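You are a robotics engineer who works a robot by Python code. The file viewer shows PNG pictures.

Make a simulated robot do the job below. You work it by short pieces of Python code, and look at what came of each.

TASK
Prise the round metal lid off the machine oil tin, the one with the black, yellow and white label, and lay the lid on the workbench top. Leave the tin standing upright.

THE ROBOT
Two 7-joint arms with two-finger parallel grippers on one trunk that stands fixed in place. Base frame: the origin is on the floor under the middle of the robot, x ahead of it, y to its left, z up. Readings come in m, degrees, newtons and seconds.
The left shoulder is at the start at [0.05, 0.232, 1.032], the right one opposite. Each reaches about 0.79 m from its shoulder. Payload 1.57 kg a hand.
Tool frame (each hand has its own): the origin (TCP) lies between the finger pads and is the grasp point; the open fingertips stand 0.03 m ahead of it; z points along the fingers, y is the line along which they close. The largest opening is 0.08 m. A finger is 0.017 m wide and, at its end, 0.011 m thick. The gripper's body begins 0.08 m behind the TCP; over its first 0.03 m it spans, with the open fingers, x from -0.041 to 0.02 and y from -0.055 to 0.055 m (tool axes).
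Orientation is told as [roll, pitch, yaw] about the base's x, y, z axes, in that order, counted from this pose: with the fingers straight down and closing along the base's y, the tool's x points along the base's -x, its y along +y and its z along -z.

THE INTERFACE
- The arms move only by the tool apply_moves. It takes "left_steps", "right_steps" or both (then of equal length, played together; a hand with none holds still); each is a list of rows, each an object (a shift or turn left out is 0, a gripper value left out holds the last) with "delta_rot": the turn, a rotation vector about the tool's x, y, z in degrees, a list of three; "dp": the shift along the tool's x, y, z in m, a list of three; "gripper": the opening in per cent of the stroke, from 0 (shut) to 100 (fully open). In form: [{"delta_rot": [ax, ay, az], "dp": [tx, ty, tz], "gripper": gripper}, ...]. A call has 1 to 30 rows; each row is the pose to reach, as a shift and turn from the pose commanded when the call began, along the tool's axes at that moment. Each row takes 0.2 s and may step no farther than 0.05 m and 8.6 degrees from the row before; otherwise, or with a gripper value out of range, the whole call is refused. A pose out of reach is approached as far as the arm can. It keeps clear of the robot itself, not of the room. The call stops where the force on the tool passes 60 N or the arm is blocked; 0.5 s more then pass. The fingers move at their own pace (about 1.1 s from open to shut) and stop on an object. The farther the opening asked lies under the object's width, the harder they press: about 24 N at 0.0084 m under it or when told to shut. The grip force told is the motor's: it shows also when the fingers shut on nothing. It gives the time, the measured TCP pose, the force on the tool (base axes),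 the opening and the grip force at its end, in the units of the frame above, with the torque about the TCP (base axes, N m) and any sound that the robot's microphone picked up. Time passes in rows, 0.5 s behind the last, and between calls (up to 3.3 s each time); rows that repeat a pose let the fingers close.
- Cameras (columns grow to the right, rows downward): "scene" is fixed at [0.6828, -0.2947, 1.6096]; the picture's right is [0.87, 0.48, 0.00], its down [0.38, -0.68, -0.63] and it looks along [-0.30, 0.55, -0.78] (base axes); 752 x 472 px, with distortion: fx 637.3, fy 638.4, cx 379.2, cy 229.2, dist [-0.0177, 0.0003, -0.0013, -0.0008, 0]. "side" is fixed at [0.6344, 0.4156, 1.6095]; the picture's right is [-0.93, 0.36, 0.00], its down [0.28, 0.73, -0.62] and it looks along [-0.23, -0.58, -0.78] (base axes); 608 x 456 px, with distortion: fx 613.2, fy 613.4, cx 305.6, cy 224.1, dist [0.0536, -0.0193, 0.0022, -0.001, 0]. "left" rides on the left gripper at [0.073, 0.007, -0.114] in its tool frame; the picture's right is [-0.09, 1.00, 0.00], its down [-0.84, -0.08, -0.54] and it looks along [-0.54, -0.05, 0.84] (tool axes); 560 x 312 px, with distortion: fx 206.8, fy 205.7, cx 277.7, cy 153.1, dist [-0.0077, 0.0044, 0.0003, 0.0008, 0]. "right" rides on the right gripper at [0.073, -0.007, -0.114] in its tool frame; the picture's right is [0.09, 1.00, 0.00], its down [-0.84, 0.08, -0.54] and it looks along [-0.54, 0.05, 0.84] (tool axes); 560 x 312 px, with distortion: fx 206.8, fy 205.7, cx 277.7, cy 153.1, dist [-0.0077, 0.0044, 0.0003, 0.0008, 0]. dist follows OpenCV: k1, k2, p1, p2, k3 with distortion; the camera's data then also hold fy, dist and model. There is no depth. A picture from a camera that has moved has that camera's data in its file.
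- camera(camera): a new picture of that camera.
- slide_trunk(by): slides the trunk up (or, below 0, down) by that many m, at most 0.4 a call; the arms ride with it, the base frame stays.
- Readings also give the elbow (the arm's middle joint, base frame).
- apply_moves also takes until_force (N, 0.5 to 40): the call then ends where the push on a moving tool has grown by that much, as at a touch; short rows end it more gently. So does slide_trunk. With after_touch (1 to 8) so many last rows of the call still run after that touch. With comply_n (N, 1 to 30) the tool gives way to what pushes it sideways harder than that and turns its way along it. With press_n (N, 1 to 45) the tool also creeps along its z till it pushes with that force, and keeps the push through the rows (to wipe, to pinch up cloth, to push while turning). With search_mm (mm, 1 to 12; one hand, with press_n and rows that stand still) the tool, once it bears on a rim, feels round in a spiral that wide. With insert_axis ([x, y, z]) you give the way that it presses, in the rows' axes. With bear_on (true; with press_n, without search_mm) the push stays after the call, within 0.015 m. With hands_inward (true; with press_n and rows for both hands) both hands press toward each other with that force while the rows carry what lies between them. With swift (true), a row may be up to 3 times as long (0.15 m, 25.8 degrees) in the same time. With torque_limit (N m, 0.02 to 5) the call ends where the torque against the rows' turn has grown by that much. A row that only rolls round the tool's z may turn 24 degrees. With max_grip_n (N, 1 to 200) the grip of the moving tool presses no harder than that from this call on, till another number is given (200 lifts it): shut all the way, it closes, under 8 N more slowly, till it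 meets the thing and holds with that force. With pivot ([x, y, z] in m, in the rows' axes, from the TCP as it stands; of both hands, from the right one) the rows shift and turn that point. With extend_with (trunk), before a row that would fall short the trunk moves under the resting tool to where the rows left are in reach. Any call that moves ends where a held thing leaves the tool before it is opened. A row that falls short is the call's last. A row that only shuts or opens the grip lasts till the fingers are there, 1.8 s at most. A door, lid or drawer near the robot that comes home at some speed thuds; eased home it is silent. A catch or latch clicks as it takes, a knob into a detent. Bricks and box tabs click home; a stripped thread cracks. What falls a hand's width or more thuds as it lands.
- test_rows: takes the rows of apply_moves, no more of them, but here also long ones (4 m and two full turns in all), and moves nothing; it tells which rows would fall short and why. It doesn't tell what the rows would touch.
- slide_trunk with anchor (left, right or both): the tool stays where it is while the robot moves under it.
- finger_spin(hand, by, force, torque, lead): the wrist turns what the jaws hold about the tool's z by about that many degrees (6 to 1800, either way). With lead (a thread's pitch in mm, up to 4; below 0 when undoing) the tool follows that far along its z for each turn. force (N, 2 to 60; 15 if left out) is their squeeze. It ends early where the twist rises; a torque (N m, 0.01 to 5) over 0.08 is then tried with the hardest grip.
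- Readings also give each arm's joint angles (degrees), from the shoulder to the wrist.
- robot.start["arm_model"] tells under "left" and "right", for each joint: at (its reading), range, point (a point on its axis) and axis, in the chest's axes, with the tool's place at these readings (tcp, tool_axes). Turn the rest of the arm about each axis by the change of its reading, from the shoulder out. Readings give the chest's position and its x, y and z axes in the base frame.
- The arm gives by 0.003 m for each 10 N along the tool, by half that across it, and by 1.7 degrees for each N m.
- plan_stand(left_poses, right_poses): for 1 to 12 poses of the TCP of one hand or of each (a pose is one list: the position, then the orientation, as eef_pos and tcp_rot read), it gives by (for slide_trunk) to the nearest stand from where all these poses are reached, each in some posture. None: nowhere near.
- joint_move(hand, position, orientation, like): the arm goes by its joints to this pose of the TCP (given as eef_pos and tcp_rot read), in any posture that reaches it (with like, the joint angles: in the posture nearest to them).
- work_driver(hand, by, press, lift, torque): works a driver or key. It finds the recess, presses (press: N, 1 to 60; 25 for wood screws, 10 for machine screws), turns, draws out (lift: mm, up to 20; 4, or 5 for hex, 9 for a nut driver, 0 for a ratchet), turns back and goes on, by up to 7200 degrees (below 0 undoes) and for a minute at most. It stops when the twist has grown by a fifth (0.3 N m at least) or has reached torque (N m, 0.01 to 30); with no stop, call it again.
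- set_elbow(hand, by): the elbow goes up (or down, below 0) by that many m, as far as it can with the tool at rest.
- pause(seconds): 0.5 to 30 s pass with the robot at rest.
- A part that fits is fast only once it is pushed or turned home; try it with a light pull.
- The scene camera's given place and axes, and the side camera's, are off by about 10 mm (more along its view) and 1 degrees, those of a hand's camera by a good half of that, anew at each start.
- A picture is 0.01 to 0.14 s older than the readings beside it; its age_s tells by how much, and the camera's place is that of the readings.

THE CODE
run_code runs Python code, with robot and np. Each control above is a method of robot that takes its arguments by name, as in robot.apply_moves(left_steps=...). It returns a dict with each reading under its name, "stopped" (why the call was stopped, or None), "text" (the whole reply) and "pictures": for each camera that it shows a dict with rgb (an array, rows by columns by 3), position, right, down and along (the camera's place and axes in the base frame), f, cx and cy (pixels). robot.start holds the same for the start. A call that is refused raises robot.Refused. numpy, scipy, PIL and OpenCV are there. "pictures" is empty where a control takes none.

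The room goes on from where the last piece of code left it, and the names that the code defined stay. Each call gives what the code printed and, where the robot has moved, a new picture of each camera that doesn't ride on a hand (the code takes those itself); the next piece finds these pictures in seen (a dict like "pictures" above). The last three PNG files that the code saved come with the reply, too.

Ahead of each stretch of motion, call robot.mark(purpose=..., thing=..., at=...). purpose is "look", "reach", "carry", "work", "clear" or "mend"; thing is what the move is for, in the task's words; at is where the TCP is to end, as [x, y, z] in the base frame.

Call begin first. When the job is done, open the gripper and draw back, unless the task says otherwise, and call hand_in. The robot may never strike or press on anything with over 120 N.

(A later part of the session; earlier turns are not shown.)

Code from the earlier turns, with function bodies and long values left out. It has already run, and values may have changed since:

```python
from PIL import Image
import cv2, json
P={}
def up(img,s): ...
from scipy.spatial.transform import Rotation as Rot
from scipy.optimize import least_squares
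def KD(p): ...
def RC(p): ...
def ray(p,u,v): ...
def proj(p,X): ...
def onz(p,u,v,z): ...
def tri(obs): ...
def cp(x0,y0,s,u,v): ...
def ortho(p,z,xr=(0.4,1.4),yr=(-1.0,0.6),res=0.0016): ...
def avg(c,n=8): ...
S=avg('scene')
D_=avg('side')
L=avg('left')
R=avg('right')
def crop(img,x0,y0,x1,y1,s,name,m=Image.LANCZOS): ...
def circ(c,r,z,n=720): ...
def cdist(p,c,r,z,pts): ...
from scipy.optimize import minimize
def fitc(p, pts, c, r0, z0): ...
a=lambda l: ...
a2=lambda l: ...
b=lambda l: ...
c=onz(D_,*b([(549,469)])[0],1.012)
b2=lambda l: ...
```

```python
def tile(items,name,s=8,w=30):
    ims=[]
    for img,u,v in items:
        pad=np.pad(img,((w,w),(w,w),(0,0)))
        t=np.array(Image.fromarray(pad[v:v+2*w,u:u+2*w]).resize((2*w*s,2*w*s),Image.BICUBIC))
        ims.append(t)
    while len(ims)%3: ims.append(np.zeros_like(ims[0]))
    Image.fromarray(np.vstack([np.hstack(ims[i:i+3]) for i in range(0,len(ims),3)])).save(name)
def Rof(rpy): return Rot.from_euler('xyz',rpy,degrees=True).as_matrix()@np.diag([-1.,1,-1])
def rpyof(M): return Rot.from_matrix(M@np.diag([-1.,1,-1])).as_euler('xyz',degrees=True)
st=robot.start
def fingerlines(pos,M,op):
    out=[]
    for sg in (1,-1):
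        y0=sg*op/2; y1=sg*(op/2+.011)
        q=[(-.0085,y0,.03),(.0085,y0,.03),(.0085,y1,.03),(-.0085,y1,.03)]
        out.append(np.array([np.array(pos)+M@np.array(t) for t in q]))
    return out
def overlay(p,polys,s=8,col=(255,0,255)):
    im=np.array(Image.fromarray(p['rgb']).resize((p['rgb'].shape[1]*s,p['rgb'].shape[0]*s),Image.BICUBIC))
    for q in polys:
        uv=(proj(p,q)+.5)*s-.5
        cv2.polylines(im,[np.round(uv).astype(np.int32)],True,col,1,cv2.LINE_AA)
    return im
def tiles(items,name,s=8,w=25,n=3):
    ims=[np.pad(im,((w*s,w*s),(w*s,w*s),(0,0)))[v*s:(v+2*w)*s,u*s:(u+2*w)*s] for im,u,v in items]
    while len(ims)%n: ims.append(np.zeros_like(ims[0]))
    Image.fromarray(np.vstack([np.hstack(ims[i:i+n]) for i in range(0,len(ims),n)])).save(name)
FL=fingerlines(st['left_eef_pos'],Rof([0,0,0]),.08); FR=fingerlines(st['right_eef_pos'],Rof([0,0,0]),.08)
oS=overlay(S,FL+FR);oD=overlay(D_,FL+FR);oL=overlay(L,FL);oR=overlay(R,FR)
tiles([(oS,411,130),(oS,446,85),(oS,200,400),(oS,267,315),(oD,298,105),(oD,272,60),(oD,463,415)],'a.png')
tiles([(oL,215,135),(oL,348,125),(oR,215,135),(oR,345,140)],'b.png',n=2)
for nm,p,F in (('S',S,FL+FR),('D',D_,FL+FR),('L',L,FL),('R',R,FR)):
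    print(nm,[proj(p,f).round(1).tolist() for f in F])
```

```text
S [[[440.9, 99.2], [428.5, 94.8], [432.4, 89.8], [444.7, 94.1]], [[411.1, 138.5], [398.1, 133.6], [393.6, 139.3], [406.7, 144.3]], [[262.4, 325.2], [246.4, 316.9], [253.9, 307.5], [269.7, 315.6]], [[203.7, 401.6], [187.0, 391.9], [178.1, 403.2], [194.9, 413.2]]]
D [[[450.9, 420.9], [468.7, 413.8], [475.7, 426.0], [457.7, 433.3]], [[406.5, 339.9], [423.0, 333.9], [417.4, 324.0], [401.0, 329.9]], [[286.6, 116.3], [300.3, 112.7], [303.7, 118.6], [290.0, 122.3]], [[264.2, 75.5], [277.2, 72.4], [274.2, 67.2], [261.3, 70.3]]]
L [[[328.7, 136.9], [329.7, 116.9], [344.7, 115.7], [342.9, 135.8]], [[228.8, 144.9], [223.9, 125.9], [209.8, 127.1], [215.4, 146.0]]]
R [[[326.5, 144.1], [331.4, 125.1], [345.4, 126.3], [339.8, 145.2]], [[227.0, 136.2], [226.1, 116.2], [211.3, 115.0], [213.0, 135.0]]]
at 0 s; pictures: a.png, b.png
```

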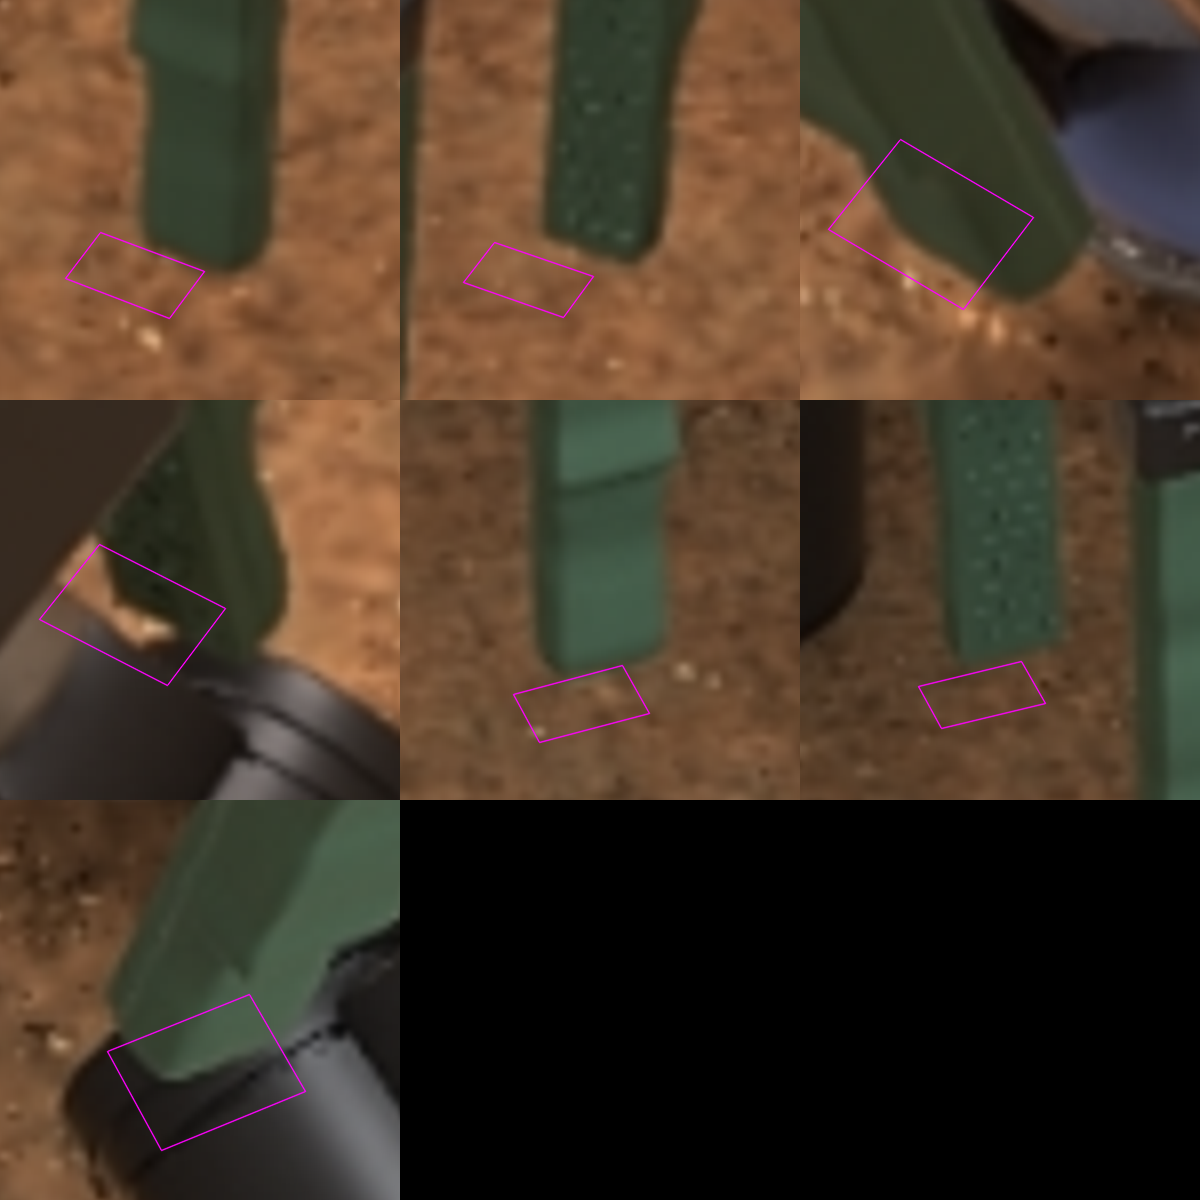

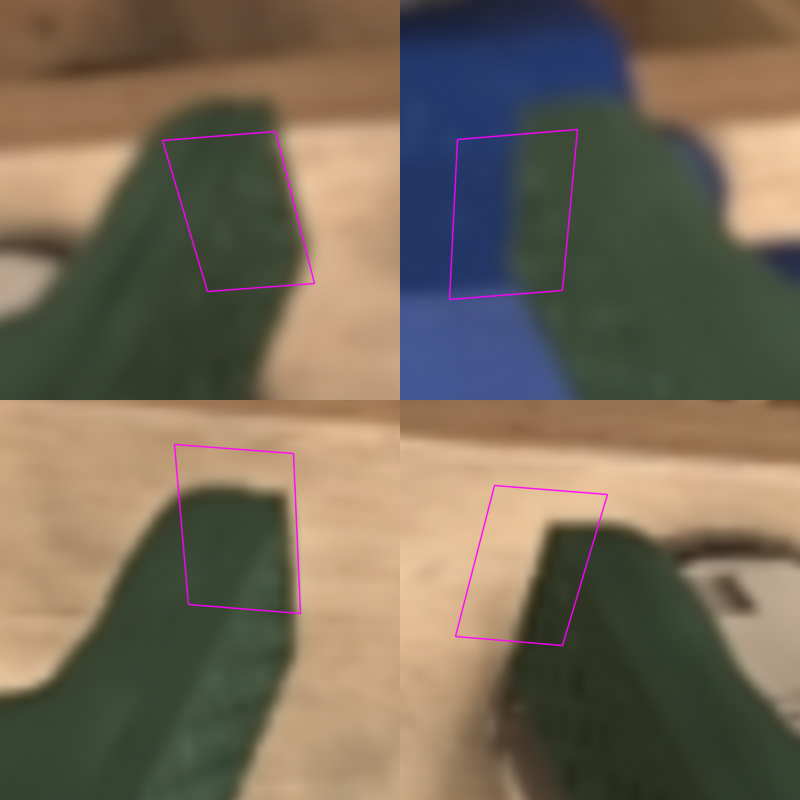

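```python
def adj(p,x,M=None):
    # x: rotvec(3) and shift(3); in tool axes if M is given, else base axes
    q=dict(p); dR=Rot.from_rotvec(x[:3]).as_matrix(); t=np.array(x[3:6])
    if M is not None: dR=M@dR@M.T; t=M@t
    A=RC(p)@dR.T; q['right'],q['down'],q['along']=A; q['position']=np.array(p['position'])+t; return q
M0=Rof([0,0,0]); pl=np.array(st['left_eef_pos']); pr=np.array(st['right_eef_pos'])
feat={'lid':{'S':a([(618,502)])[0],'D':b([(549,469)])[0]},
 'spot':{'S':cp(415,280,7,785,910),'D':cp(145,260,7,178,840)},
 'spot2':{'S':(584,444),'D':(110.5,395)},
 'h1':{'R':cp(0,60,4,420,356),'D':(118.8,98.6)},'h2':{'R':cp(0,60,4,197,324),'D':(114.3,61.3)},'h3':{'R':cp(0,60,4,449,455),'D':(79.3,104.6)},'h4':{'R':cp(0,60,4,244,428),'D':(76.8,67.2)},
 'knot':{'R':cp(0,60,4,401,252),'D':(153.3,96.5)},
 'b1':{'R':cp(170,170,4,429,123),'D':(74.3,295.3)},'b2':{'R':cp(170,170,4,474,105),'D':(91.8,306)},'b3':{'R':cp(170,170,4,519,90),'D':(106,318)},
 'vbolt':{'R':(434,171),'S':(547.5,276.5)},
 'spot3':{'L':(334,240.7),'S':(639,243.7)},
 'hend':{'L':(271.5,91.7),'S':(433.5,221.5),'R':(487,104.5)},'hend2':{'L':(375.5,83),'S':(477,151)},
 'corner':{'L':(386.5,113)},
}
del feat['corner']
onb=['spot','spot2','knot','spot3']
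names=list(feat)
tips={'L':[(-1,.0085,(223.7,122.5)),(-1,-.0085,(228.3,140.8)),(1,.0085,(337.6,113.1)),(1,-.0085,(336.3,133.1))],
      'R':[(-1,.0085,(225.3,121.2)),(-1,-.0085,(226.5,141.5)),(1,.0085,(338.1,130.1)),(1,-.0085,(333.3,149.6))]}
fx=[('S',pl,1,(-.0085,0),(450.0,92.5)),('S',pl,1,(.0085,0),(438.7,89.3)),('S',pr,1,(.0085,0),(256,315)),
    ('D',pr,-1,(-.0085,0),(267,67.5)),('D',pr,-1,(.0085,0),(279.5,65)),('S',pl,-1,(-.0085,0),(419.3,133.3)),('S',pr,-1,(-.0085,0),(211.2,404.5)),('D',pr,1,(-.0085,0),(289.5,108.5)),('D',pl,1,(-.0085,0),(451,415.5))]
raw={'S':S,'D':D_,'L':L,'R':R}
def cams(x): return {'S':adj(S,x[0:6]),'D':adj(D_,x[6:12]),'L':adj(L,x[12:18],M0),'R':adj(R,x[18:24],M0)}
def res(x):
    C=cams(x); r=[]; g,tz,zb=x[24:27]; X=x[27:].reshape(-1,3)
    for i,n in enumerate(names):
        for c,uv in feat[n].items(): r+=list((proj(C[c],X[i])[0]-uv)/0.6)
        if n in onb: r.append((X[i][2]-zb)/0.0005)
    for c,pp in (('L',pl),('R',pr)):
        for sg,xx,uv in tips[c]: r+=list((proj(C[c],pp+M0@np.array([xx,sg*g,tz]))[0]-uv)/0.7)
    for c,pp,sg,(xx,yy),uv in fx: r+=list((proj(C[c],pp+M0@np.array([xx,sg*g,tz]))[0]-uv)/1.2)
    for k in range(4):
        s=1 if k<2 else .55
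        r+=list(x[6*k:6*k+3]/(np.radians(.7)*s))+list(x[6*k+3:6*k+6]/(.007*s))
    r+=[(g-.041)/.002,(tz-.03)/.002]
    return np.array(r)
X0=[tri([(raw[c],*uv) for c,uv in feat[n].items()])[0] for n in names]
sol=least_squares(res,np.r_[np.zeros(24),.041,.03,.9,np.ravel(X0)],x_scale=.01,loss='soft_l1')
x=sol.x; print(np.sqrt(np.mean(sol.fun**2)),x[24:27])
for k in range(4): print(np.degrees(x[6*k:6*k+3]),x[6*k+3:6*k+6])
for n,X in zip(names,x[27:].reshape(-1,3)): print(n,X)
print(sol.fun.round(1))
CAL={'scene':x[0:6],'side':x[6:12],'left':x[12:18],'right':x[18:24]}
```

```text
6.929302031216979 [0.0415 0.0275 0.886 ]
[-0.6267  0.1153 -0.0347] [-0.0096  0.0045 -0.0045]
[-0.2133 -0.2917  0.5258] [-0.0032  0.0061 -0.0058]
[-0.3971  0.4683 -1.4987] [-0.0059 -0.006   0.0005]
[-0.2757 -0.0357  0.069 ] [ 0.0009 -0.003   0.0042]
lid [0.6098 0.0504 1.0029]
spot [0.676  0.054  0.8859]
spot2 [0.7479 0.0468 0.8858]
h1 [ 0.6405 -0.4935  0.8935]
h2 [ 0.6289 -0.5994  0.8956]
h3 [ 0.707  -0.499   0.8958]
h4 [ 0.6961 -0.6059  0.8963]
knot [ 0.5822 -0.4873  0.886 ]
b1 [ 0.7695 -0.1116  0.8881]
b2 [ 0.7498 -0.0849  0.8896]
b3 [ 0.7349 -0.0589  0.8903]
vbolt [0.6334 0.236  0.8991]
spot3 [0.7284 0.3584 0.8862]
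hend [0.4661 0.2276 0.9253]
hend2 [0.4632 0.3867 0.922 ]
[ -0.2  -0.1  -0.2   0.1   0.3  -0.1   0.1  -0.3  -0.1   0.   -0.6  -0.4
  -0.5  -0.3  -0.    0.    0.    0.   -0.2   0.2   0.1   0.2   0.1  -0.1
  -0.1  -0.1   0.2  -0.2  -0.1  -0.3   0.1  -0.   -0.   -0.1  -0.   -0.
   0.    0.    0.   -0.1   0.2   0.1   0.1  -0.5   0.7   0.3   0.2  -0.2
  -0.    0.   -0.1   3.7 -77.3   0.1   2.4   0.5   0.4   0.8  -0.5   0.5
   0.4  -0.2  -0.4  -0.4   0.5  -0.3  -0.1  -2.7  -0.2   0.1   0.4   0.3
  -0.6   1.7   0.3  -0.    0.   -0.1   0.2   0.2  -0.7  -0.2   0.2  -0.1
  -1.   -1.1   0.   -0.1  -0.5   0.4  -0.1  -0.1  -0.    0.6   0.2   0.1
  -0.2   1.2   1.5   0.   -0.9   0.2  -0.   -1.4   0.6  -0.6  -0.3  -0.4
   0.8  -0.5   0.9  -0.8  -1.    1.2  -3.9  -1.5  -1.6   0.1  -0.7  -0.1
   0.2   0.2  -0.8   1.1   0.2  -1.3]
at 0 s; pictures: none, as the robot has not moved
```

```python
feat['spot3']['L']=(342.7,190.7)
X0=[tri([(raw[c],*uv) for c,uv in feat[n].items()])[0] for n in names]
sol=least_squares(res,np.r_[np.zeros(24),.041,.03,.9,np.ravel(X0)],x_scale=.01,loss='soft_l1')
x=sol.x; print(np.sqrt(np.mean(sol.fun**2)),x[24:27])
for k in range(4): print(np.degrees(x[6*k:6*k+3]),x[6*k+3:6*k+6])
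for n,X in zip(names,x[27:].reshape(-1,3)): print(n,X)
print(sol.fun.round(1))
CAL={'scene':x[0:6],'side':x[6:12],'left':x[12:18],'right':x[18:24]}
C=cams(x)
print('vice jaw',tri([(C['S'],489,201),(C['L'],279,160)]),tri([(C['S'],489,201),(C['R'],490,158)]))
print('edge',onz(C['S'],400,405,x[26]),onz(C['D'],200,140,x[26]))
def axes(th,dn=0,yup=True):
    th=np.radians(th);dn=np.radians(dn)
    z=np.array([np.cos(th)*np.cos(dn),np.sin(th)*np.cos(dn),-np.sin(dn)])
    y=np.array([np.cos(th)*np.sin(dn),np.sin(th)*np.sin(dn),np.cos(dn)])*(1 if yup else -1)
    return np.stack([np.cross(y,z),y,z],1)
def row(p0,M0_,p,M,g=None):
    r={'dp':(M0_.T@(np.array(p)-p0)).tolist(),'delta_rot':np.degrees(Rot.from_matrix(M0_.T@M).as_rotvec()).tolist()}
    if g is not None: r['gripper']=float(g)
    return r
tc=np.array([.611,.05,1.005])
for th in (30,45,60,75,90):
    M=axes(th); p=tc-M[:,2]*.09
    print(th,robot.test_rows(right_steps=[row(pr,M0,p,M)])['text'])
```

```text
0.45764517836963414 [0.0415 0.0273 0.8836]
[-0.4627  0.2383  0.0206] [-0.0083  0.0031 -0.0054]
[ 0.0019 -0.0688  0.606 ] [-0.0016  0.0058 -0.0033]
[ 0.2698 -0.092  -0.1377] [-0.0044 -0.0026  0.001 ]
[-0.5012  0.1019  0.1017] [ 0.0004 -0.0035  0.0042]
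lid [0.6094 0.0512 1.0022]
spot [0.6754 0.0554 0.8837]
spot2 [0.7476 0.0484 0.8836]
h1 [ 0.6406 -0.4936  0.8904]
h2 [ 0.6292 -0.6001  0.892 ]
h3 [ 0.7073 -0.4992  0.8924]
h4 [ 0.6966 -0.6067  0.8924]
knot [ 0.5821 -0.487   0.8836]
b1 [ 0.7695 -0.1105  0.8863]
b2 [ 0.7497 -0.0836  0.888 ]
b3 [ 0.7347 -0.0576  0.8888]
vbolt [0.6327 0.236  0.9008]
spot3 [0.7269 0.3649 0.8836]
hend [0.4659 0.2255 0.9294]
hend2 [0.465  0.3794 0.9316]
[-0.1 -0.  -0.1  0.   0.1  0.4  0.4  0.2  0.2 -0.  -0.2 -0.2 -0.1 -0.1
 -0.   0.   0.   0.  -0.2  0.2  0.1  0.3  0.2 -0.2 -0.1 -0.2  0.3 -0.3
 -0.1 -0.3  0.   0.1  0.1 -0.1 -0.   0.2 -0.3 -0.1 -0.1  0.1 -0.1 -0.1
 -0.1 -0.3  0.3  0.2  0.1 -0.2 -0.   0.  -0.2 -0.1  0.1 -0.  -0.1 -0.
  0.6  0.3 -1.   0.4  0.2  0.4 -0.5 -0.6  0.7 -0.4 -0.2 -0.8  0.4  1.4
  0.  -0.7 -0.3  0.8  0.   0.  -0.2  0.1  0.4 -0.1 -0.4 -0.4  0.4  0.4
 -0.8 -0.5  0.1 -0.3 -0.4  0.2  0.1 -0.2  0.2  1.1  0.1 -0.3 -0.1  1.1
  0.3 -0.3 -0.7  0.3  0.  -1.2  0.4 -0.8  0.  -0.1  0.9 -0.2  0.8 -0.5
  0.7 -0.2 -0.4 -1.1 -0.7  0.3 -1.3  0.3  0.3  0.1 -0.9  1.1  0.3 -1.4]
vice jaw (array([0.5377, 0.2294, 1.0087]), [0.0013, 0.0013]) (array([0.5367, 0.2347, 0.9902]), [0.0077, 0.0077])
edge [ 0.5411 -0.0112  0.8836] [ 0.5327 -0.3487  0.8836]
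30 right hand would fall short: row 1 (row 1: joint 5 at its end (1 is at the shoulder); short by 0.016 m and 7.0 degrees; another posture of the arm reaches the last pose; with extend_with the robot looks for a place from which the rows are in reach)
45 every row is in reach
60 every row is in reach
75 every row is in reach
90 every row is in reach
at 0 s; pictures: scene, side
```

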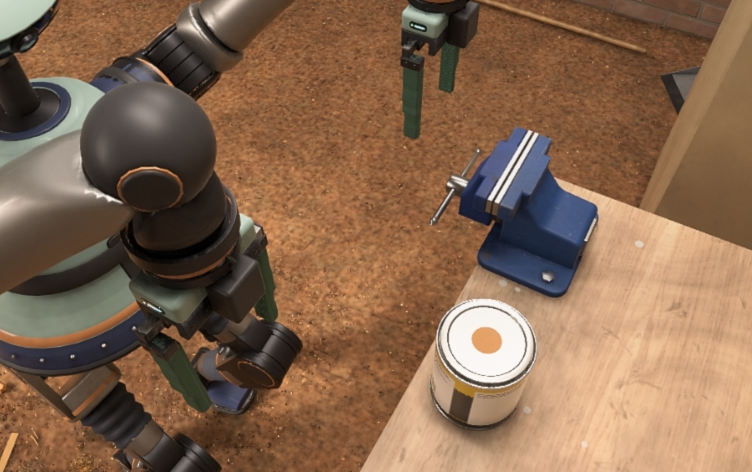

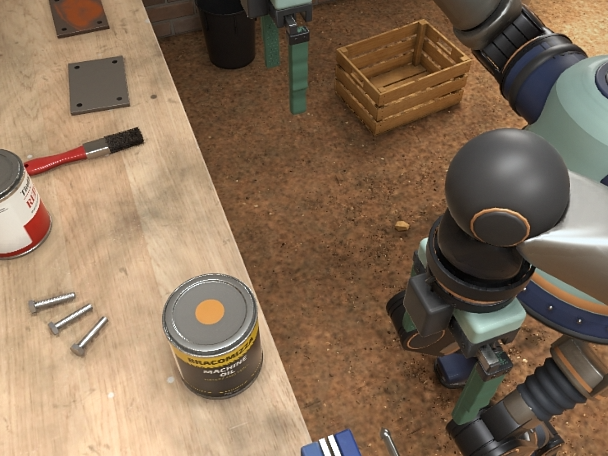

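```python
from scipy.spatial.transform import Slerp
cmd={'left':[pl.copy(),M0.copy()],'right':[pr.copy(),M0.copy()]}
last=dict(robot.start)
def show(r,hands=('left','right')):
    print('t',r.get('t'),'stopped',r['stopped'])
    for h in hands:
        if h+'_eef_pos' in r: print(h,r[h+'_eef_pos'],r[h+'_tcp_rot'],'F',r[h+'_wrist_force'],'T',r[h+'_wrist_torque'],'op',r[h+'_opening'],'gf',r[h+'_grip_force'],'q',r[h+'_joint angles'])
    ex=[l for l in r['text'].split('\n') if not l.startswith(('left_','right_','t:','chest axes'))]
    print(ex)
def meas(h,r=None):
    r=r or last; return np.array(r[h+'_eef_pos']),Rof(r[h+'_tcp_rot'])
def ease(n):
    s=np.arange(1,n+1)/n; return s*s*(3-2*s)
def path(h,p1,M1,n,via=None,g=None,lin=False):
    p0,Ma=cmd[h]; s=np.arange(1,n+1)/n if lin else ease(n)
    Ms=Slerp([0,1],Rot.from_matrix([Ma,M1]))(s).as_matrix(); p1=np.array(p1,float)
    if via is None: ps=[p0+(p1-p0)*t for t in s]
    else: ps=[(1-t)**2*p0+2*t*(1-t)*np.array(via)+t*t*p1 for t in s]
    return [(p,M,g) for p,M in zip(ps,Ms)]
def rows(h,poses): return [row(cmd[h][0],cmd[h][1],*q) for q in poses]
def go(left=None,right=None,test=False,**kw):
    global last
    k={}
    if left: k['left_steps']=rows('left',left)
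    if right: k['right_steps']=rows('right',right)
    if test: 
        t=robot.test_rows(**k)['text']; print(t); return t
    r=robot.apply_moves(**k,**kw); last=r
    for h,q in (('left',left),('right',right)):
        if q: cmd[h]=[np.array(q[-1][0]),q[-1][1]] if r['stopped'] is None and not any(z in kw for z in('press_n','comply_n')) else list(meas(h))
    show(r); return r
def cam(c,n=4):
    p=avg(c,n); q=adj(p,CAL[c],meas(c)[1] if c in('left','right') else None); q['raw']=p; return q
tc=np.array([.6094,.0512,1.002])
MR=axes(70); p1=tc-MR[:,2]*.104+[0,0,.003]
q=path('right',p1,MR,18)
t=go(right=q,test=True)
if 'every row' in t:
    robot.mark(purpose='reach',thing='lid of the machine oil tin',at=p1.tolist())
    r=go(right=q)
    R1=cam('right',6)
    up(R1['rgb'],2).save('a.png'); crop(R1['rgb'],220,40,340,200,7,'b.png')
```

```text
every row is in reach
t 4.1 stopped None
left [0.4427, 0.2397, 1.1328] [0.0, 0.0, 0.0] F [-0.3, 0.3, -0.5] T [0.0, 0.01, -0.03] op 0.0802 gf 0.2 q [135.8, 33.8, -103.4, 68.9, -58.4, 115.2, -142.3]
right [0.5738, -0.0464, 1.0049] [90.0, 0.0, -19.9] F [0.0, 1.4, -0.4] T [-0.01, 0.0, 0.02] op 0.0799 gf 0.1 q [71.7, 41.2, -67.3, 85.3, -29.9, 31.1, -162.4]
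["right joints allow a turn about the tool's z of: [360.0, -30.0]", 'trunk travel left (down, up): [-0.2, 0.243]', 'chest position: [0.0002, 0.0002, 1.0322]']
at 4 s; pictures: scene, side, a.png, b.png
```

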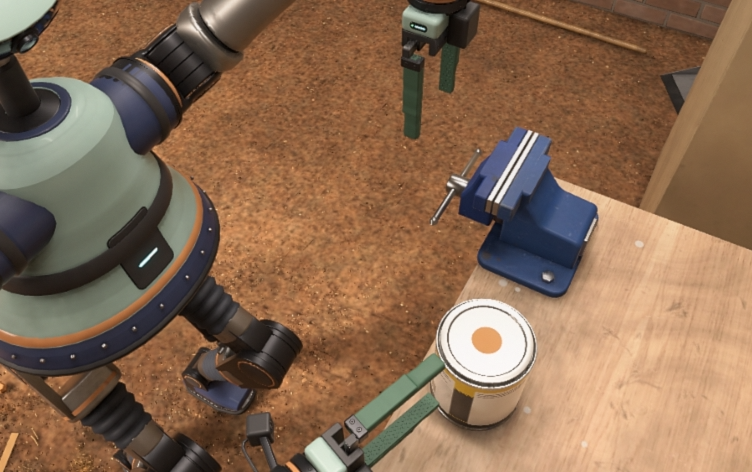

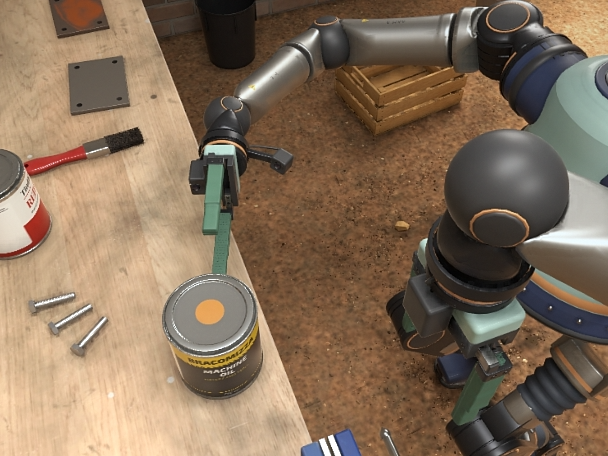

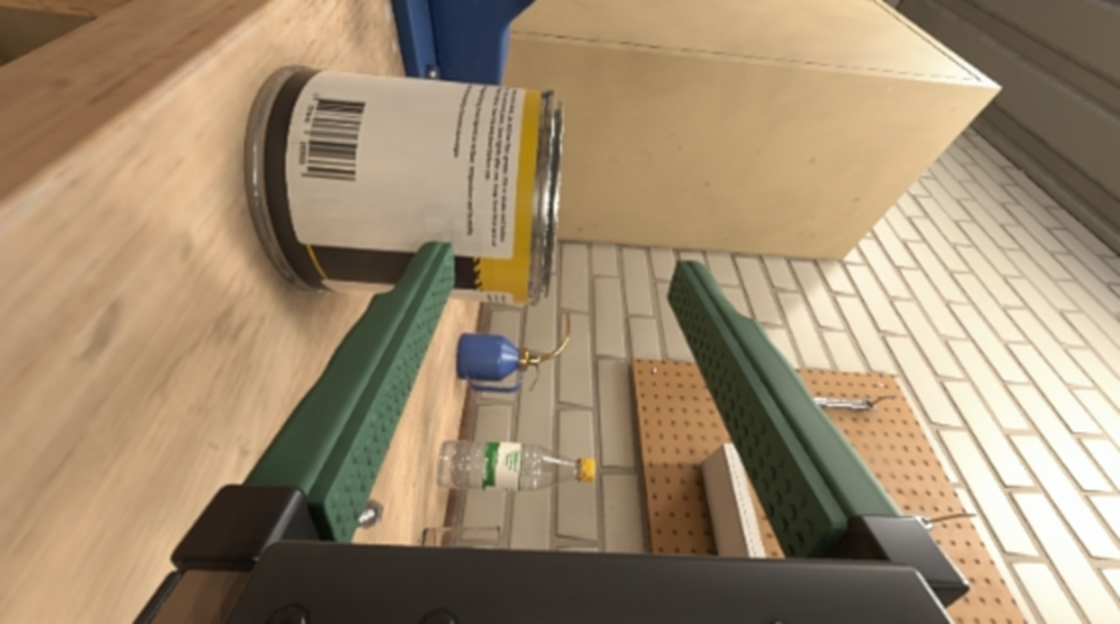

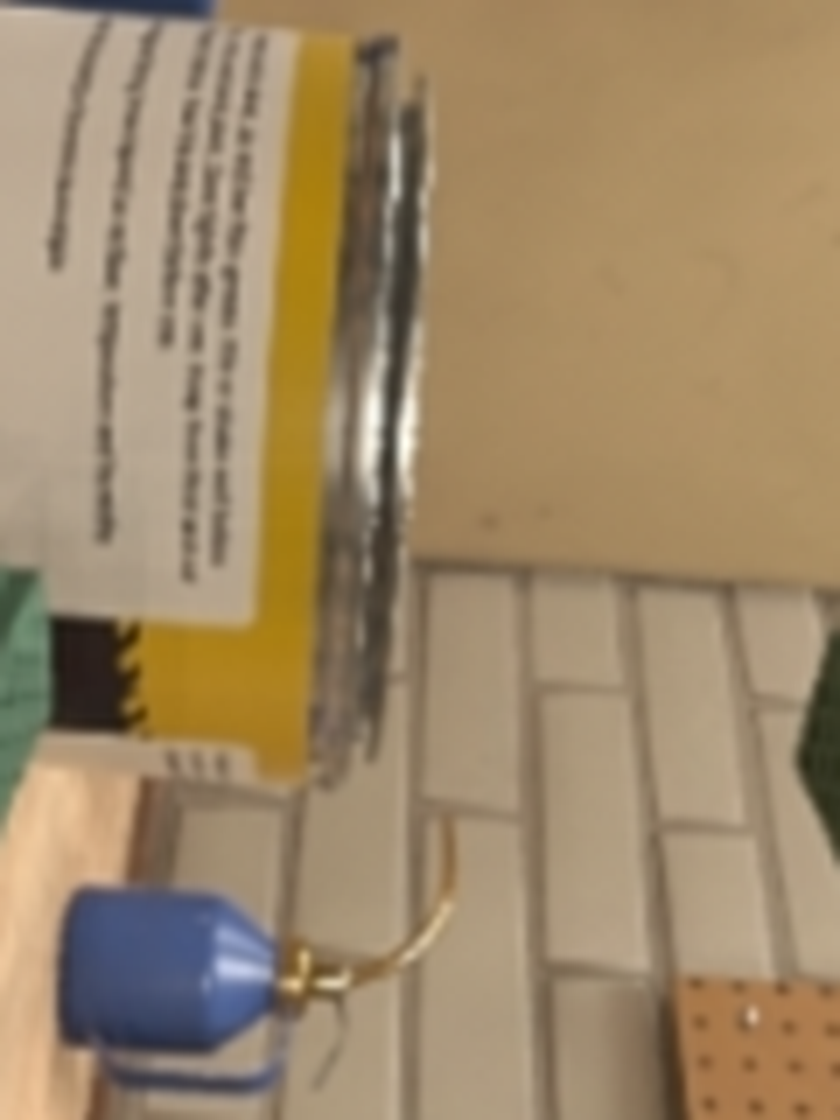

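```python
R1=cam('right',24)
def sample(p,pts):
    sh=pts.shape[:-1]; uv=proj(p,pts.reshape(-1,3)).reshape(*sh,2).astype('f4')
    return cv2.remap(p['rgb'],uv[...,0],uv[...,1],cv2.INTER_LANCZOS4)
def profile(p,c,ur,zr,res=1e-4,grid=True):
    d=np.r_[c[:2]-p['position'][:2],0]; D=np.linalg.norm(d); d/=D; e=np.array([d[1],-d[0],0])
    us=np.arange(*ur,res); zs=np.arange(zr[1],zr[0],-res); U,Z=np.meshgrid(us,zs)
    pts=np.r_[c[:2],0]+U[...,None]*e+Z[...,None]*np.array([0,0,1.])
    im=sample(p,pts).copy()
    if grid:
        for u in np.arange(np.ceil(ur[0]/.005)*.005,ur[1],.005):
            i=int((u-ur[0])/res); cv2.line(im,(i,0),(i,10),(255,0,0),1); cv2.putText(im,'%d'%round(u*1000),(i-8,22),0,.35,(255,0,0),1)
        for z in np.arange(np.ceil(zr[0]/.005)*.005,zr[1],.005):
            i=int((zr[1]-z)/res); cv2.line(im,(0,i),(10,i),(255,0,0),1); cv2.line(im,(im.shape[1]-10,i),(im.shape[1],i),(255,0,0),1); cv2.putText(im,'%d'%round(z*1000),(12,i+4),0,.35,(255,0,0),1)
    return im,D
im,D=profile(R1,tc,(-.065,.065),(.975,1.015)); print(D,R1['position'])
Image.fromarray(im).save('a.png')
i1,_=profile(R1,tc,(-.065,-.035),(.985,1.010),5e-5);i2,_=profile(R1,tc,(.035,.065),(.985,1.010),5e-5)
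Image.fromarray(np.hstack([i1,i2])).save('b.png')
im,D=profile(R1,tc,(-.075,.075),(.83,1.02),2e-4);Image.fromarray(im).save('c.png')
```

```text
0.2282713662625047 [ 0.4657 -0.1261  0.994 ]
at 4 s; pictures: a.png, b.png, c.png
```

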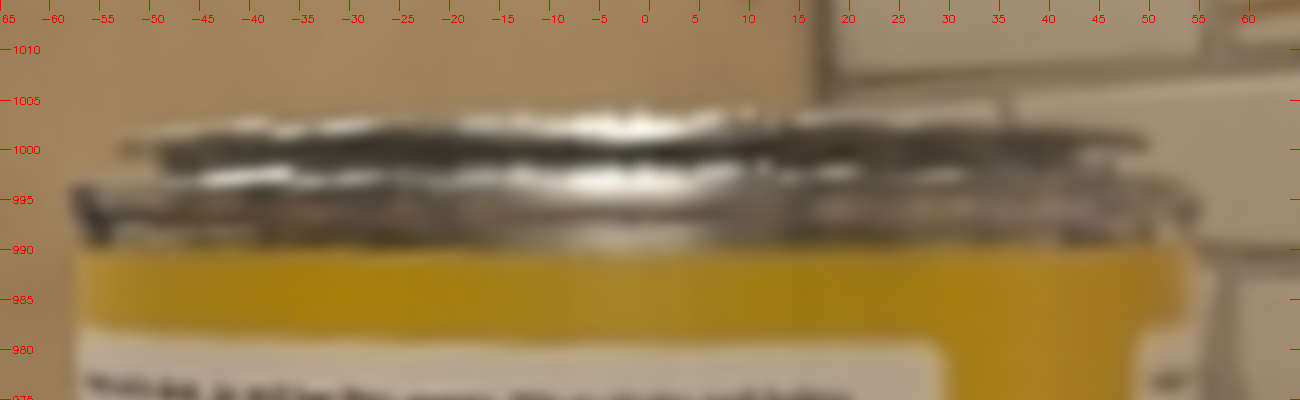

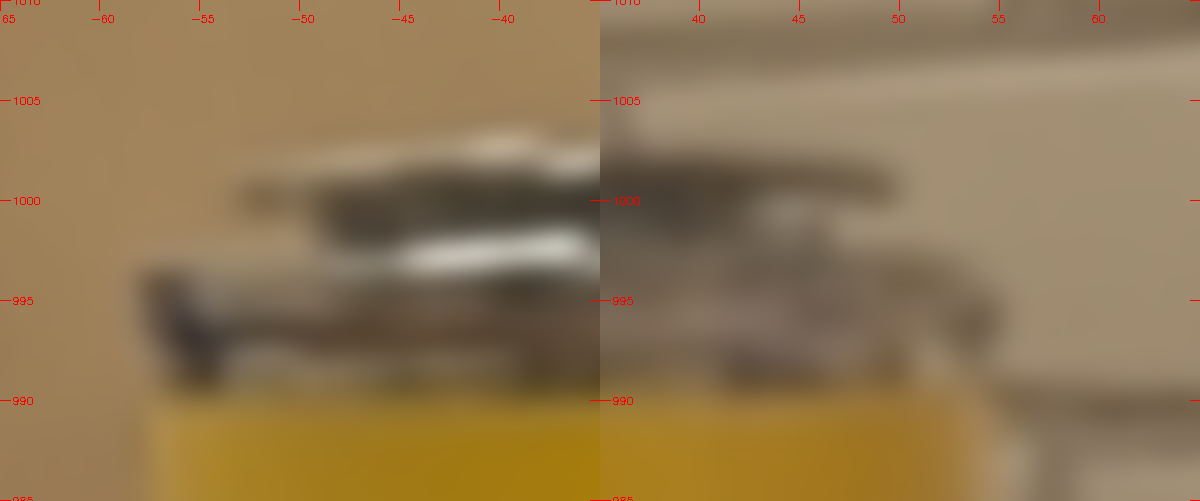

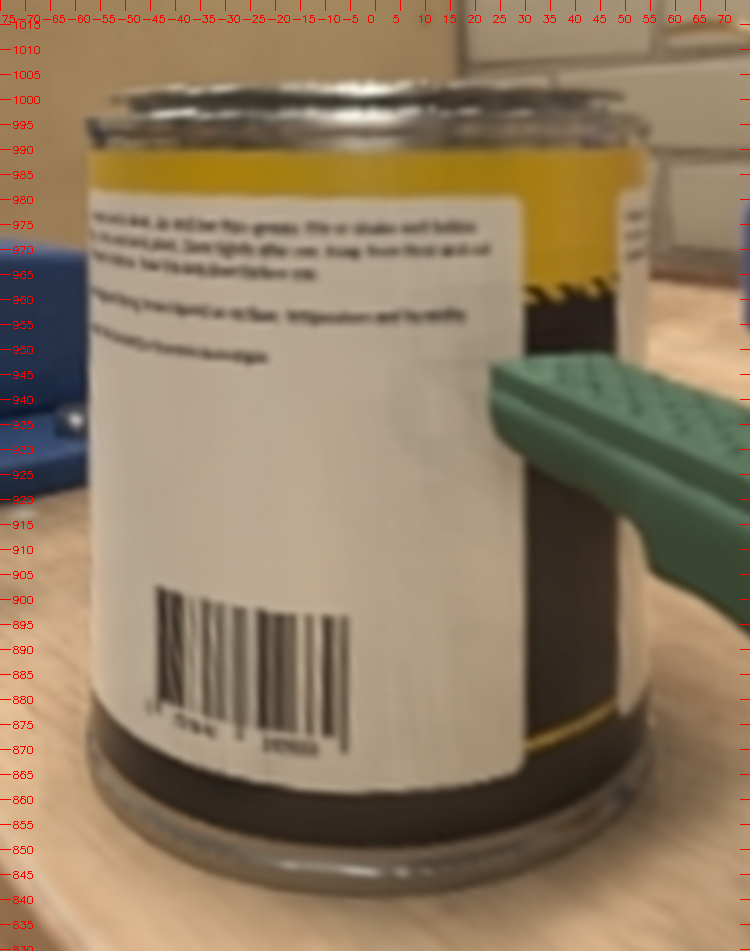

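```python
S1=cam('scene',6);D1=cam('side',6)
p,M=meas('right')
FR1=fingerlines(p,M,.083)
tc=np.array([.6088,.0517,1.002])
cs=[circ(tc,.0547,.9955,90),circ(tc,.0504,1.0005,90),circ(tc,.0164,1.002,60),circ(tc,.0547,.886,90)]
oS=overlay(S1,FR1+cs);oD=overlay(D1,FR1+cs)
Image.fromarray(oS[290*8:440*8,380*8:545*8]).save('a.png')
Image.fromarray(oD[195*8:370*8,155*8:275*8]).save('b.png')
i1=crop(R1['rgb'],170,105,250,185,8,'c.png');i2=crop(R1['rgb'],320,115,400,195,8,'c.png')
Image.fromarray(np.hstack([np.array(i1),np.array(i2)])).save('c.png')
```

```text
at 4 s; pictures: a.png, b.png, c.png
```

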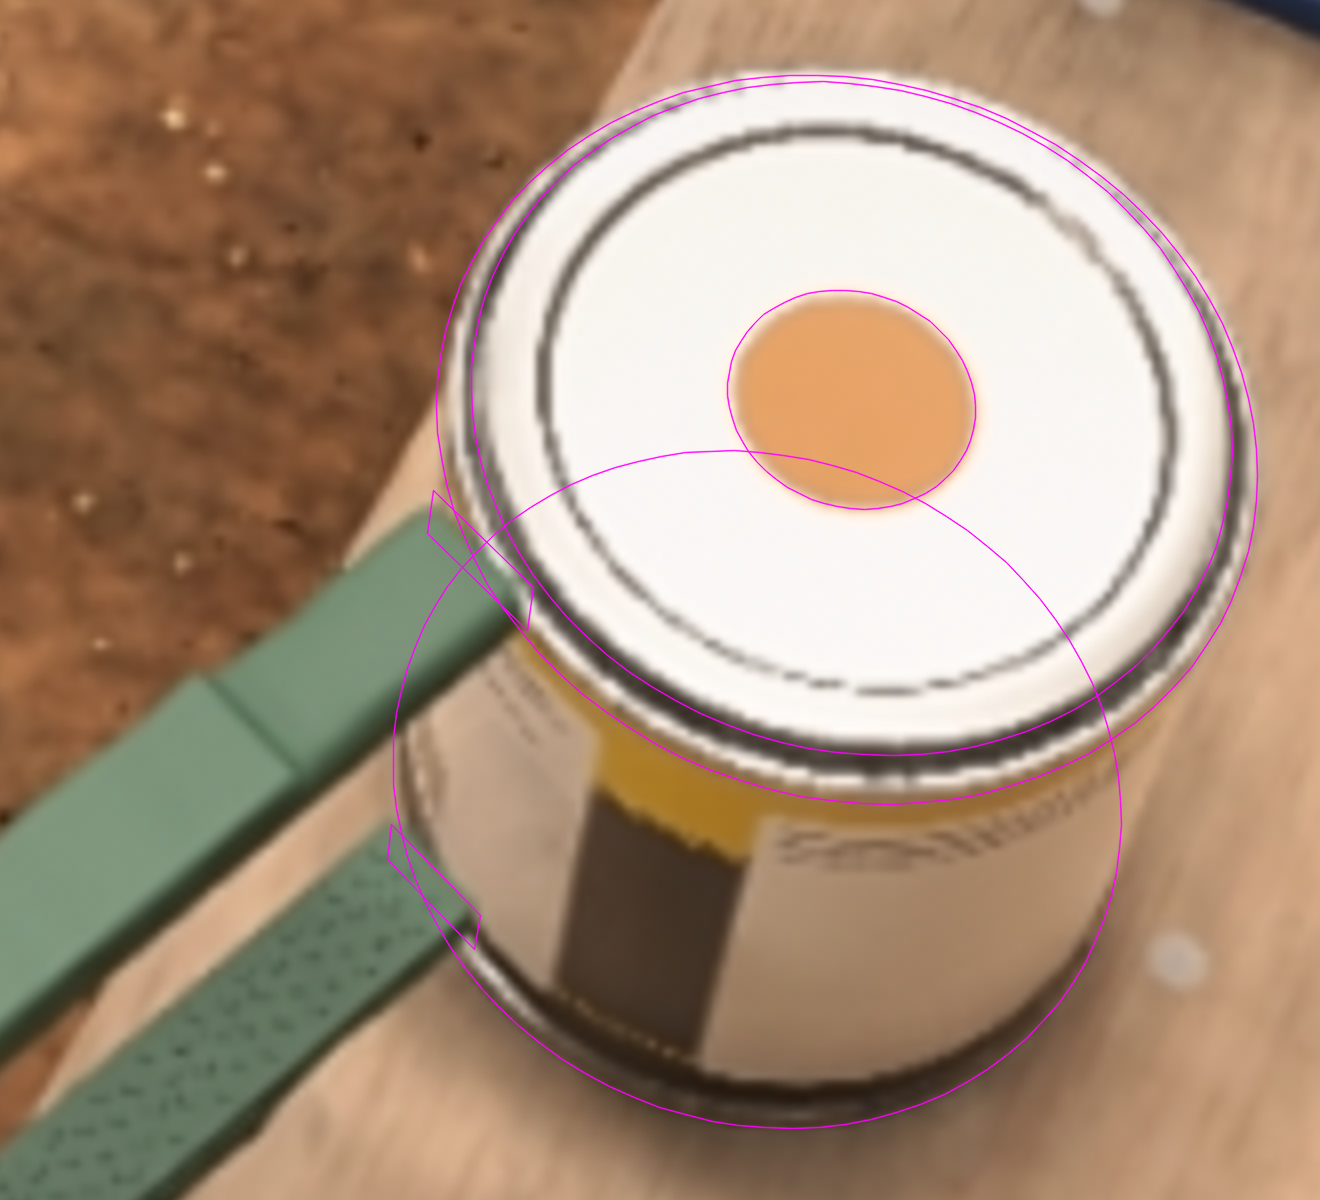

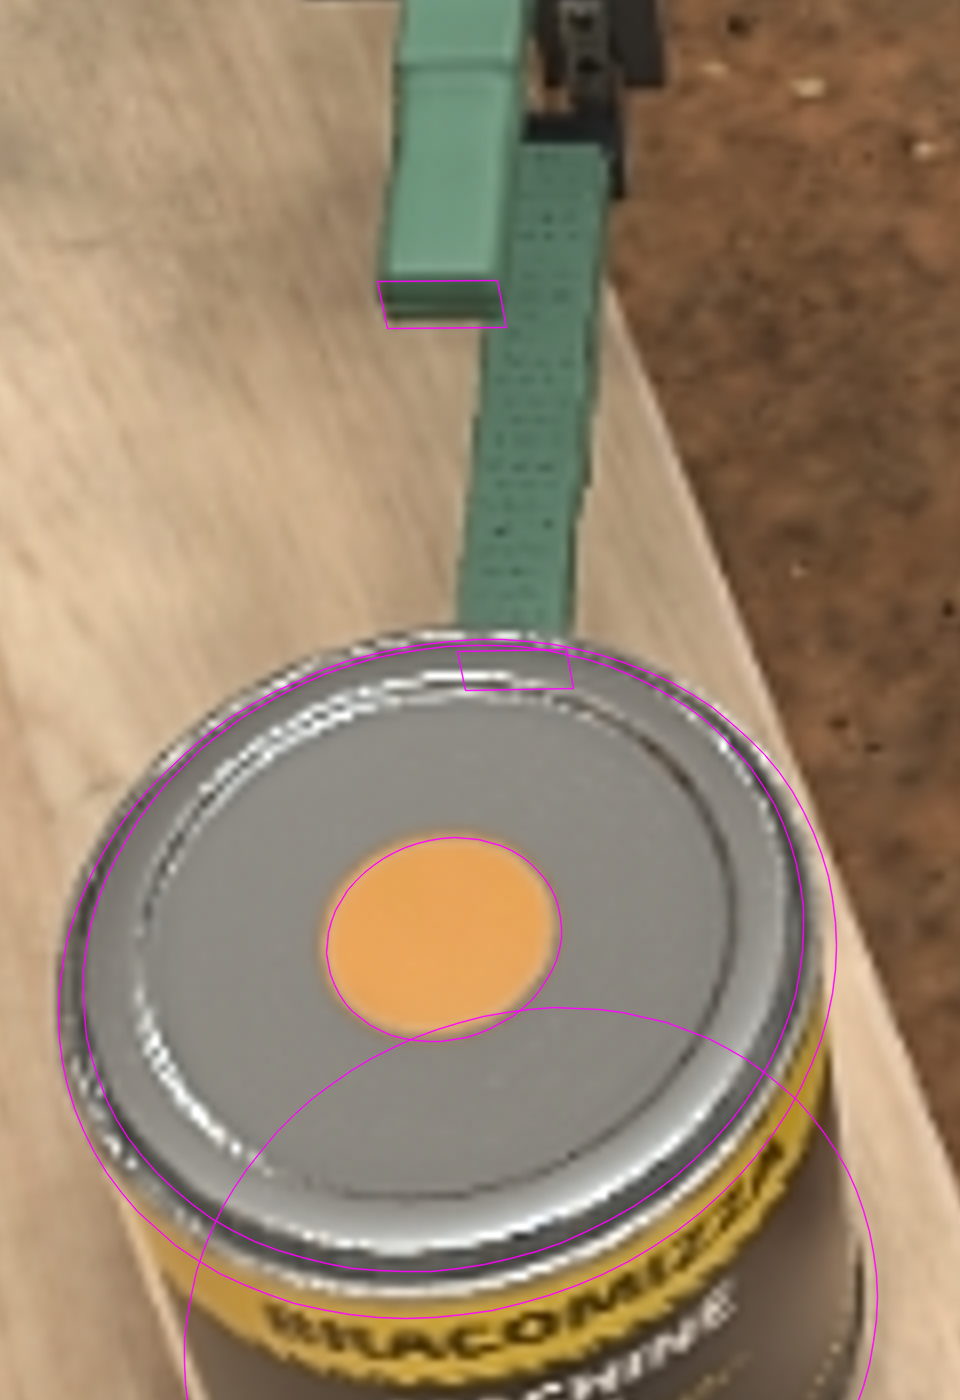

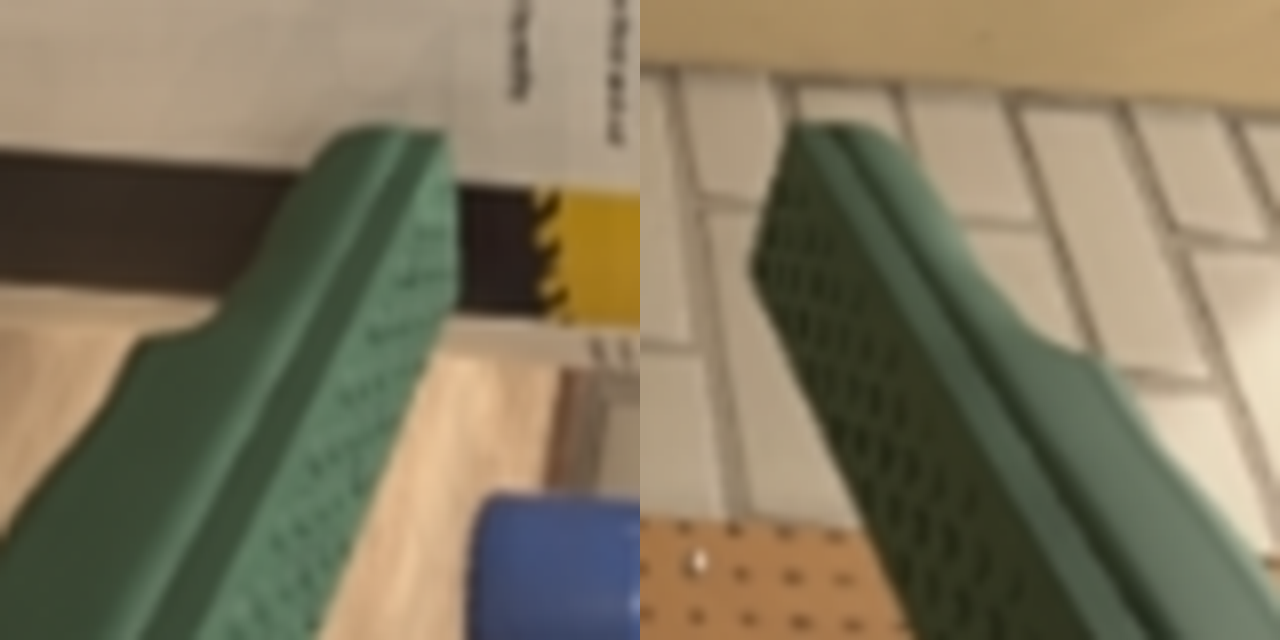

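```python
AM=robot.start['arm_model']
def fk(h,q,chest):
    m=AM[h]; T=np.eye(4); pts=[]
    for i in range(7):
        ax=np.array(m['axis'][i]);ax/=np.linalg.norm(ax); pt=np.array(m['point'][i])
        pts.append((T@np.r_[pt,1])[:3]+chest)
        Rr=Rot.from_rotvec(ax*np.radians(q[i]-m['at'][i])).as_matrix(); A=np.eye(4);A[:3,:3]=Rr;A[:3,3]=pt-Rr@pt; T=T@A
    return (T@np.r_[m['tcp'],1])[:3]+chest, T[:3,:3]@np.array(m['tool_axes']).T, pts
def ik(h,p,M,q0,chest):
    rg=np.array(AM[h]['range']); q0=np.clip(q0,rg[:,0]+.1,rg[:,1]-.1)
    def f(q):
        a_,B,_=fk(h,q,chest); return np.r_[(a_-p)*1000,np.degrees(Rot.from_matrix(B@M.T).as_rotvec())*3,(q-q0)*.01]
    s=least_squares(f,q0,bounds=(rg[:,0],rg[:,1])); return s.x,np.linalg.norm(s.fun[:6])
print(fk('right',last['right_joint angles'],np.array(last['chest position']))[:2])
tc=np.array([.6092,.0513,1.002])
TIP=.03
def prypose(th,al,r,z,g,c=None):
    # pad tip edge of the outer (-y) finger at radius r, height z; al = lean from the vertical; g = true gap
    c=tc if c is None else c
    M=axes(th,90-al); d=np.array([np.cos(np.radians(th)),np.sin(np.radians(th)),0])
    e=np.r_[c[:2],z]-d*r
    return e+M[:,1]*g/2-M[:,2]*TIP, M
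def leftpose(pol,dn,r,z):
    th=np.radians(pol+180); dn=np.radians(dn); h=np.array([np.cos(th),np.sin(th),0])
    zz=h*np.cos(dn)+np.array([0,0,-np.sin(dn)]); xx=h*np.sin(dn)+np.array([0,0,np.cos(dn)])
    M=np.stack([xx,np.cross(zz,xx),zz],1); e=np.r_[tc[:2],z]-h*r
    return e-xx*.0085-zz*TIP, M
for dz in (0.08,.12,.16):
    ch=np.array([0,0,1.032+dz])
    for th in (50,60):
        q=np.array(last['right_joint angles'])
        for al in (60,40,15):
            q,e=ik('right',*prypose(th,al,.051,.998,.04),q,ch); print(dz,th,al,q.round(0),round(e,2))
    q,e=ik('left',*leftpose(95,45,.034,.98),np.array(last['left_joint angles']),ch); print('  left',q.round(0),round(e,2))
    q,e=ik('left',*leftpose(95,45,.034,.98),np.array([110,40,-100,60,-30,70,-60]),ch); print('  left',q.round(0),round(e,2))
```

```text
(array([ 0.574 , -0.0469,  1.0053]), array([[-0.9404, -0.0002,  0.3401],
       [ 0.3401,  0.001 ,  0.9404],
       [-0.0005,  1.    , -0.0008]]))
0.08 50 60 [  77.   32.  -69.   98. -114.   47.  -74.] 0.01
0.08 50 40 [  88.   21.  -71.   81. -101.   68.  -80.] 0.0
0.08 50 15 [ 98.  -3. -73.  42. -96.  92. -95.] 0.01
0.08 60 60 [ 114.   30. -120.   89.  -37.   16. -125.] 0.01
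0.08 60 40 [ 121.   16. -126.   74.  -36.   38. -115.] 0.0
0.08 60 15 [ 115.   -8. -129.   35.  -35.   76. -117.] 0.01
  left [ 100.   26. -107.   50.  -32.   69.  -73.] 0.0
  left [  99.   27. -104.   50.  -35.   70.  -72.] 0.0
0.12 50 60 [  69.   31.  -65.   98. -119.   47.  -76.] 0.01
0.12 50 40 [  80.   21.  -68.   83. -108.   68.  -81.] 0.0
0.12 50 15 [  91.   -1.  -71.   47. -102.   90.  -94.] 0.01
0.12 60 60 [ 110.   29. -122.   89.  -32.   12. -133.] 0.01
0.12 60 40 [ 120.   14. -131.   76.  -32.   32. -120.] 0.0
0.12 60 15 [ 114.   -7. -135.   41.  -31.   69. -117.] 0.01
  left [  96.   27. -107.   50.  -33.   66.  -76.] 0.0
  left [  95.   27. -104.   50.  -35.   67.  -75.] 0.0
0.16 50 60 [  61.   30.  -62.   97. -123.   45.  -80.] 0.01
0.16 50 40 [  73.   20.  -65.   84. -114.   67.  -82.] 0.0
0.16 50 15 [  85.   -1.  -68.   49. -107.   88.  -93.] 0.0
0.16 60 60 [ 104.   29. -122.   88.  -30.    9. -139.] 0.01
0.16 60 40 [ 117.   13. -135.   77.  -29.   27. -123.] 0.0
0.16 60 15 [ 112.   -8. -139.   44.  -29.   63. -118.] 0.01
  left [  92.   26. -107.   49.  -33.   64.  -79.] 0.0
  left [  91.   26. -104.   49.  -36.   64.  -78.] 0.0
at 4 s; pictures: none, as the robot has not moved
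```

```python
def fpts(p,M,g):
    xs=np.linspace(-.0085,.0085,5); out=[]
    for sg in(1,-1):
        for yy in (0,.0055,.011):
            for zz in np.r_[np.linspace(.03,0,7),-.02,-.05]:
                for xx in xs: out.append([xx,sg*(g/2+yy),zz])
    return p+np.array(out)@M.T
def clear_tin(P_):
    r=np.hypot(P_[:,0]-tc[0],P_[:,1]-tc[1])-.054; z=P_[:,2]-1.002
    return np.min(np.where((r>0)&(z>0),np.hypot(r,z),np.maximum(r,z)))
TH=58; AL=17
pR,MR=prypose(TH,AL,.0525,1.010,.043)
pL,ML=leftpose(95,45,.034+.010,.984)
robot.mark(purpose='reach',thing='lid of the machine oil tin',at=pR.tolist())
r=robot.slide_trunk(by=.08); last=r; show(r)
for h in cmd: cmd[h][0]=cmd[h][0]+[0,0,.08]
qR=path('right',pR,MR,21); qR=[(p,M,100-50*s) for (p,M,_),s in zip(qR,np.minimum(1,np.arange(1,22)/14))]
qL=path('left',pL,ML,21,via=pL-ML[:,2]*.08+[0,.015,.02])
print([round(clear_tin(fpts(p,M,.083)),3) for p,M,g in qL]); print([round(clear_tin(fpts(p,M,.003+g*.0008)),3) for p,M,g in qR])
t=go(left=qL,right=qR,test=True)
```

```text
t 5.7 stopped None
left [0.444, 0.2384, 1.2108] [0.0, 0.0, 0.1] F [-0.4, 0.0, 0.5] T [0.0, 0.04, 0.03] op 0.0802 gf 0.1 q [135.9, 33.8, -103.7, 68.9, -58.3, 115.1, -142.4]
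right [0.5736, -0.0473, 1.0843] [89.9, 0.0, -19.9] F [-0.8, -0.9, 0.5] T [0.0, 0.02, 0.02] op 0.0799 gf 0.0 q [71.6, 41.2, -67.0, 85.4, -30.4, 31.2, -161.9]
['trunk travel left (down, up): [-0.28, 0.163]', 'chest position: [0.0003, -0.0005, 1.1109]']
[np.float64(0.235), np.float64(0.228), np.float64(0.216), np.float64(0.2), np.float64(0.183), np.float64(0.164), np.float64(0.144), np.float64(0.124), np.float64(0.105), np.float64(0.087), np.float64(0.071), np.float64(0.057), np.float64(0.044), np.float64(0.032), np.float64(0.021), np.float64(0.013), np.float64(0.01), np.float64(0.009), np.float64(0.008), np.float64(0.007), np.float64(0.006)]
[np.float64(0.037), np.float64(0.037), np.float64(0.037), np.float64(0.035), np.float64(0.034), np.float64(0.032), np.float64(0.029), np.float64(0.027), np.float64(0.025), np.float64(0.023), np.float64(0.021), np.float64(0.019), np.float64(0.017), np.float64(0.015), np.float64(0.013), np.float64(0.011), np.float64(0.01), np.float64(0.009), np.float64(0.008), np.float64(0.008), np.float64(0.007)]
every row is in reach
at 6 s; pictures: scene, side
```

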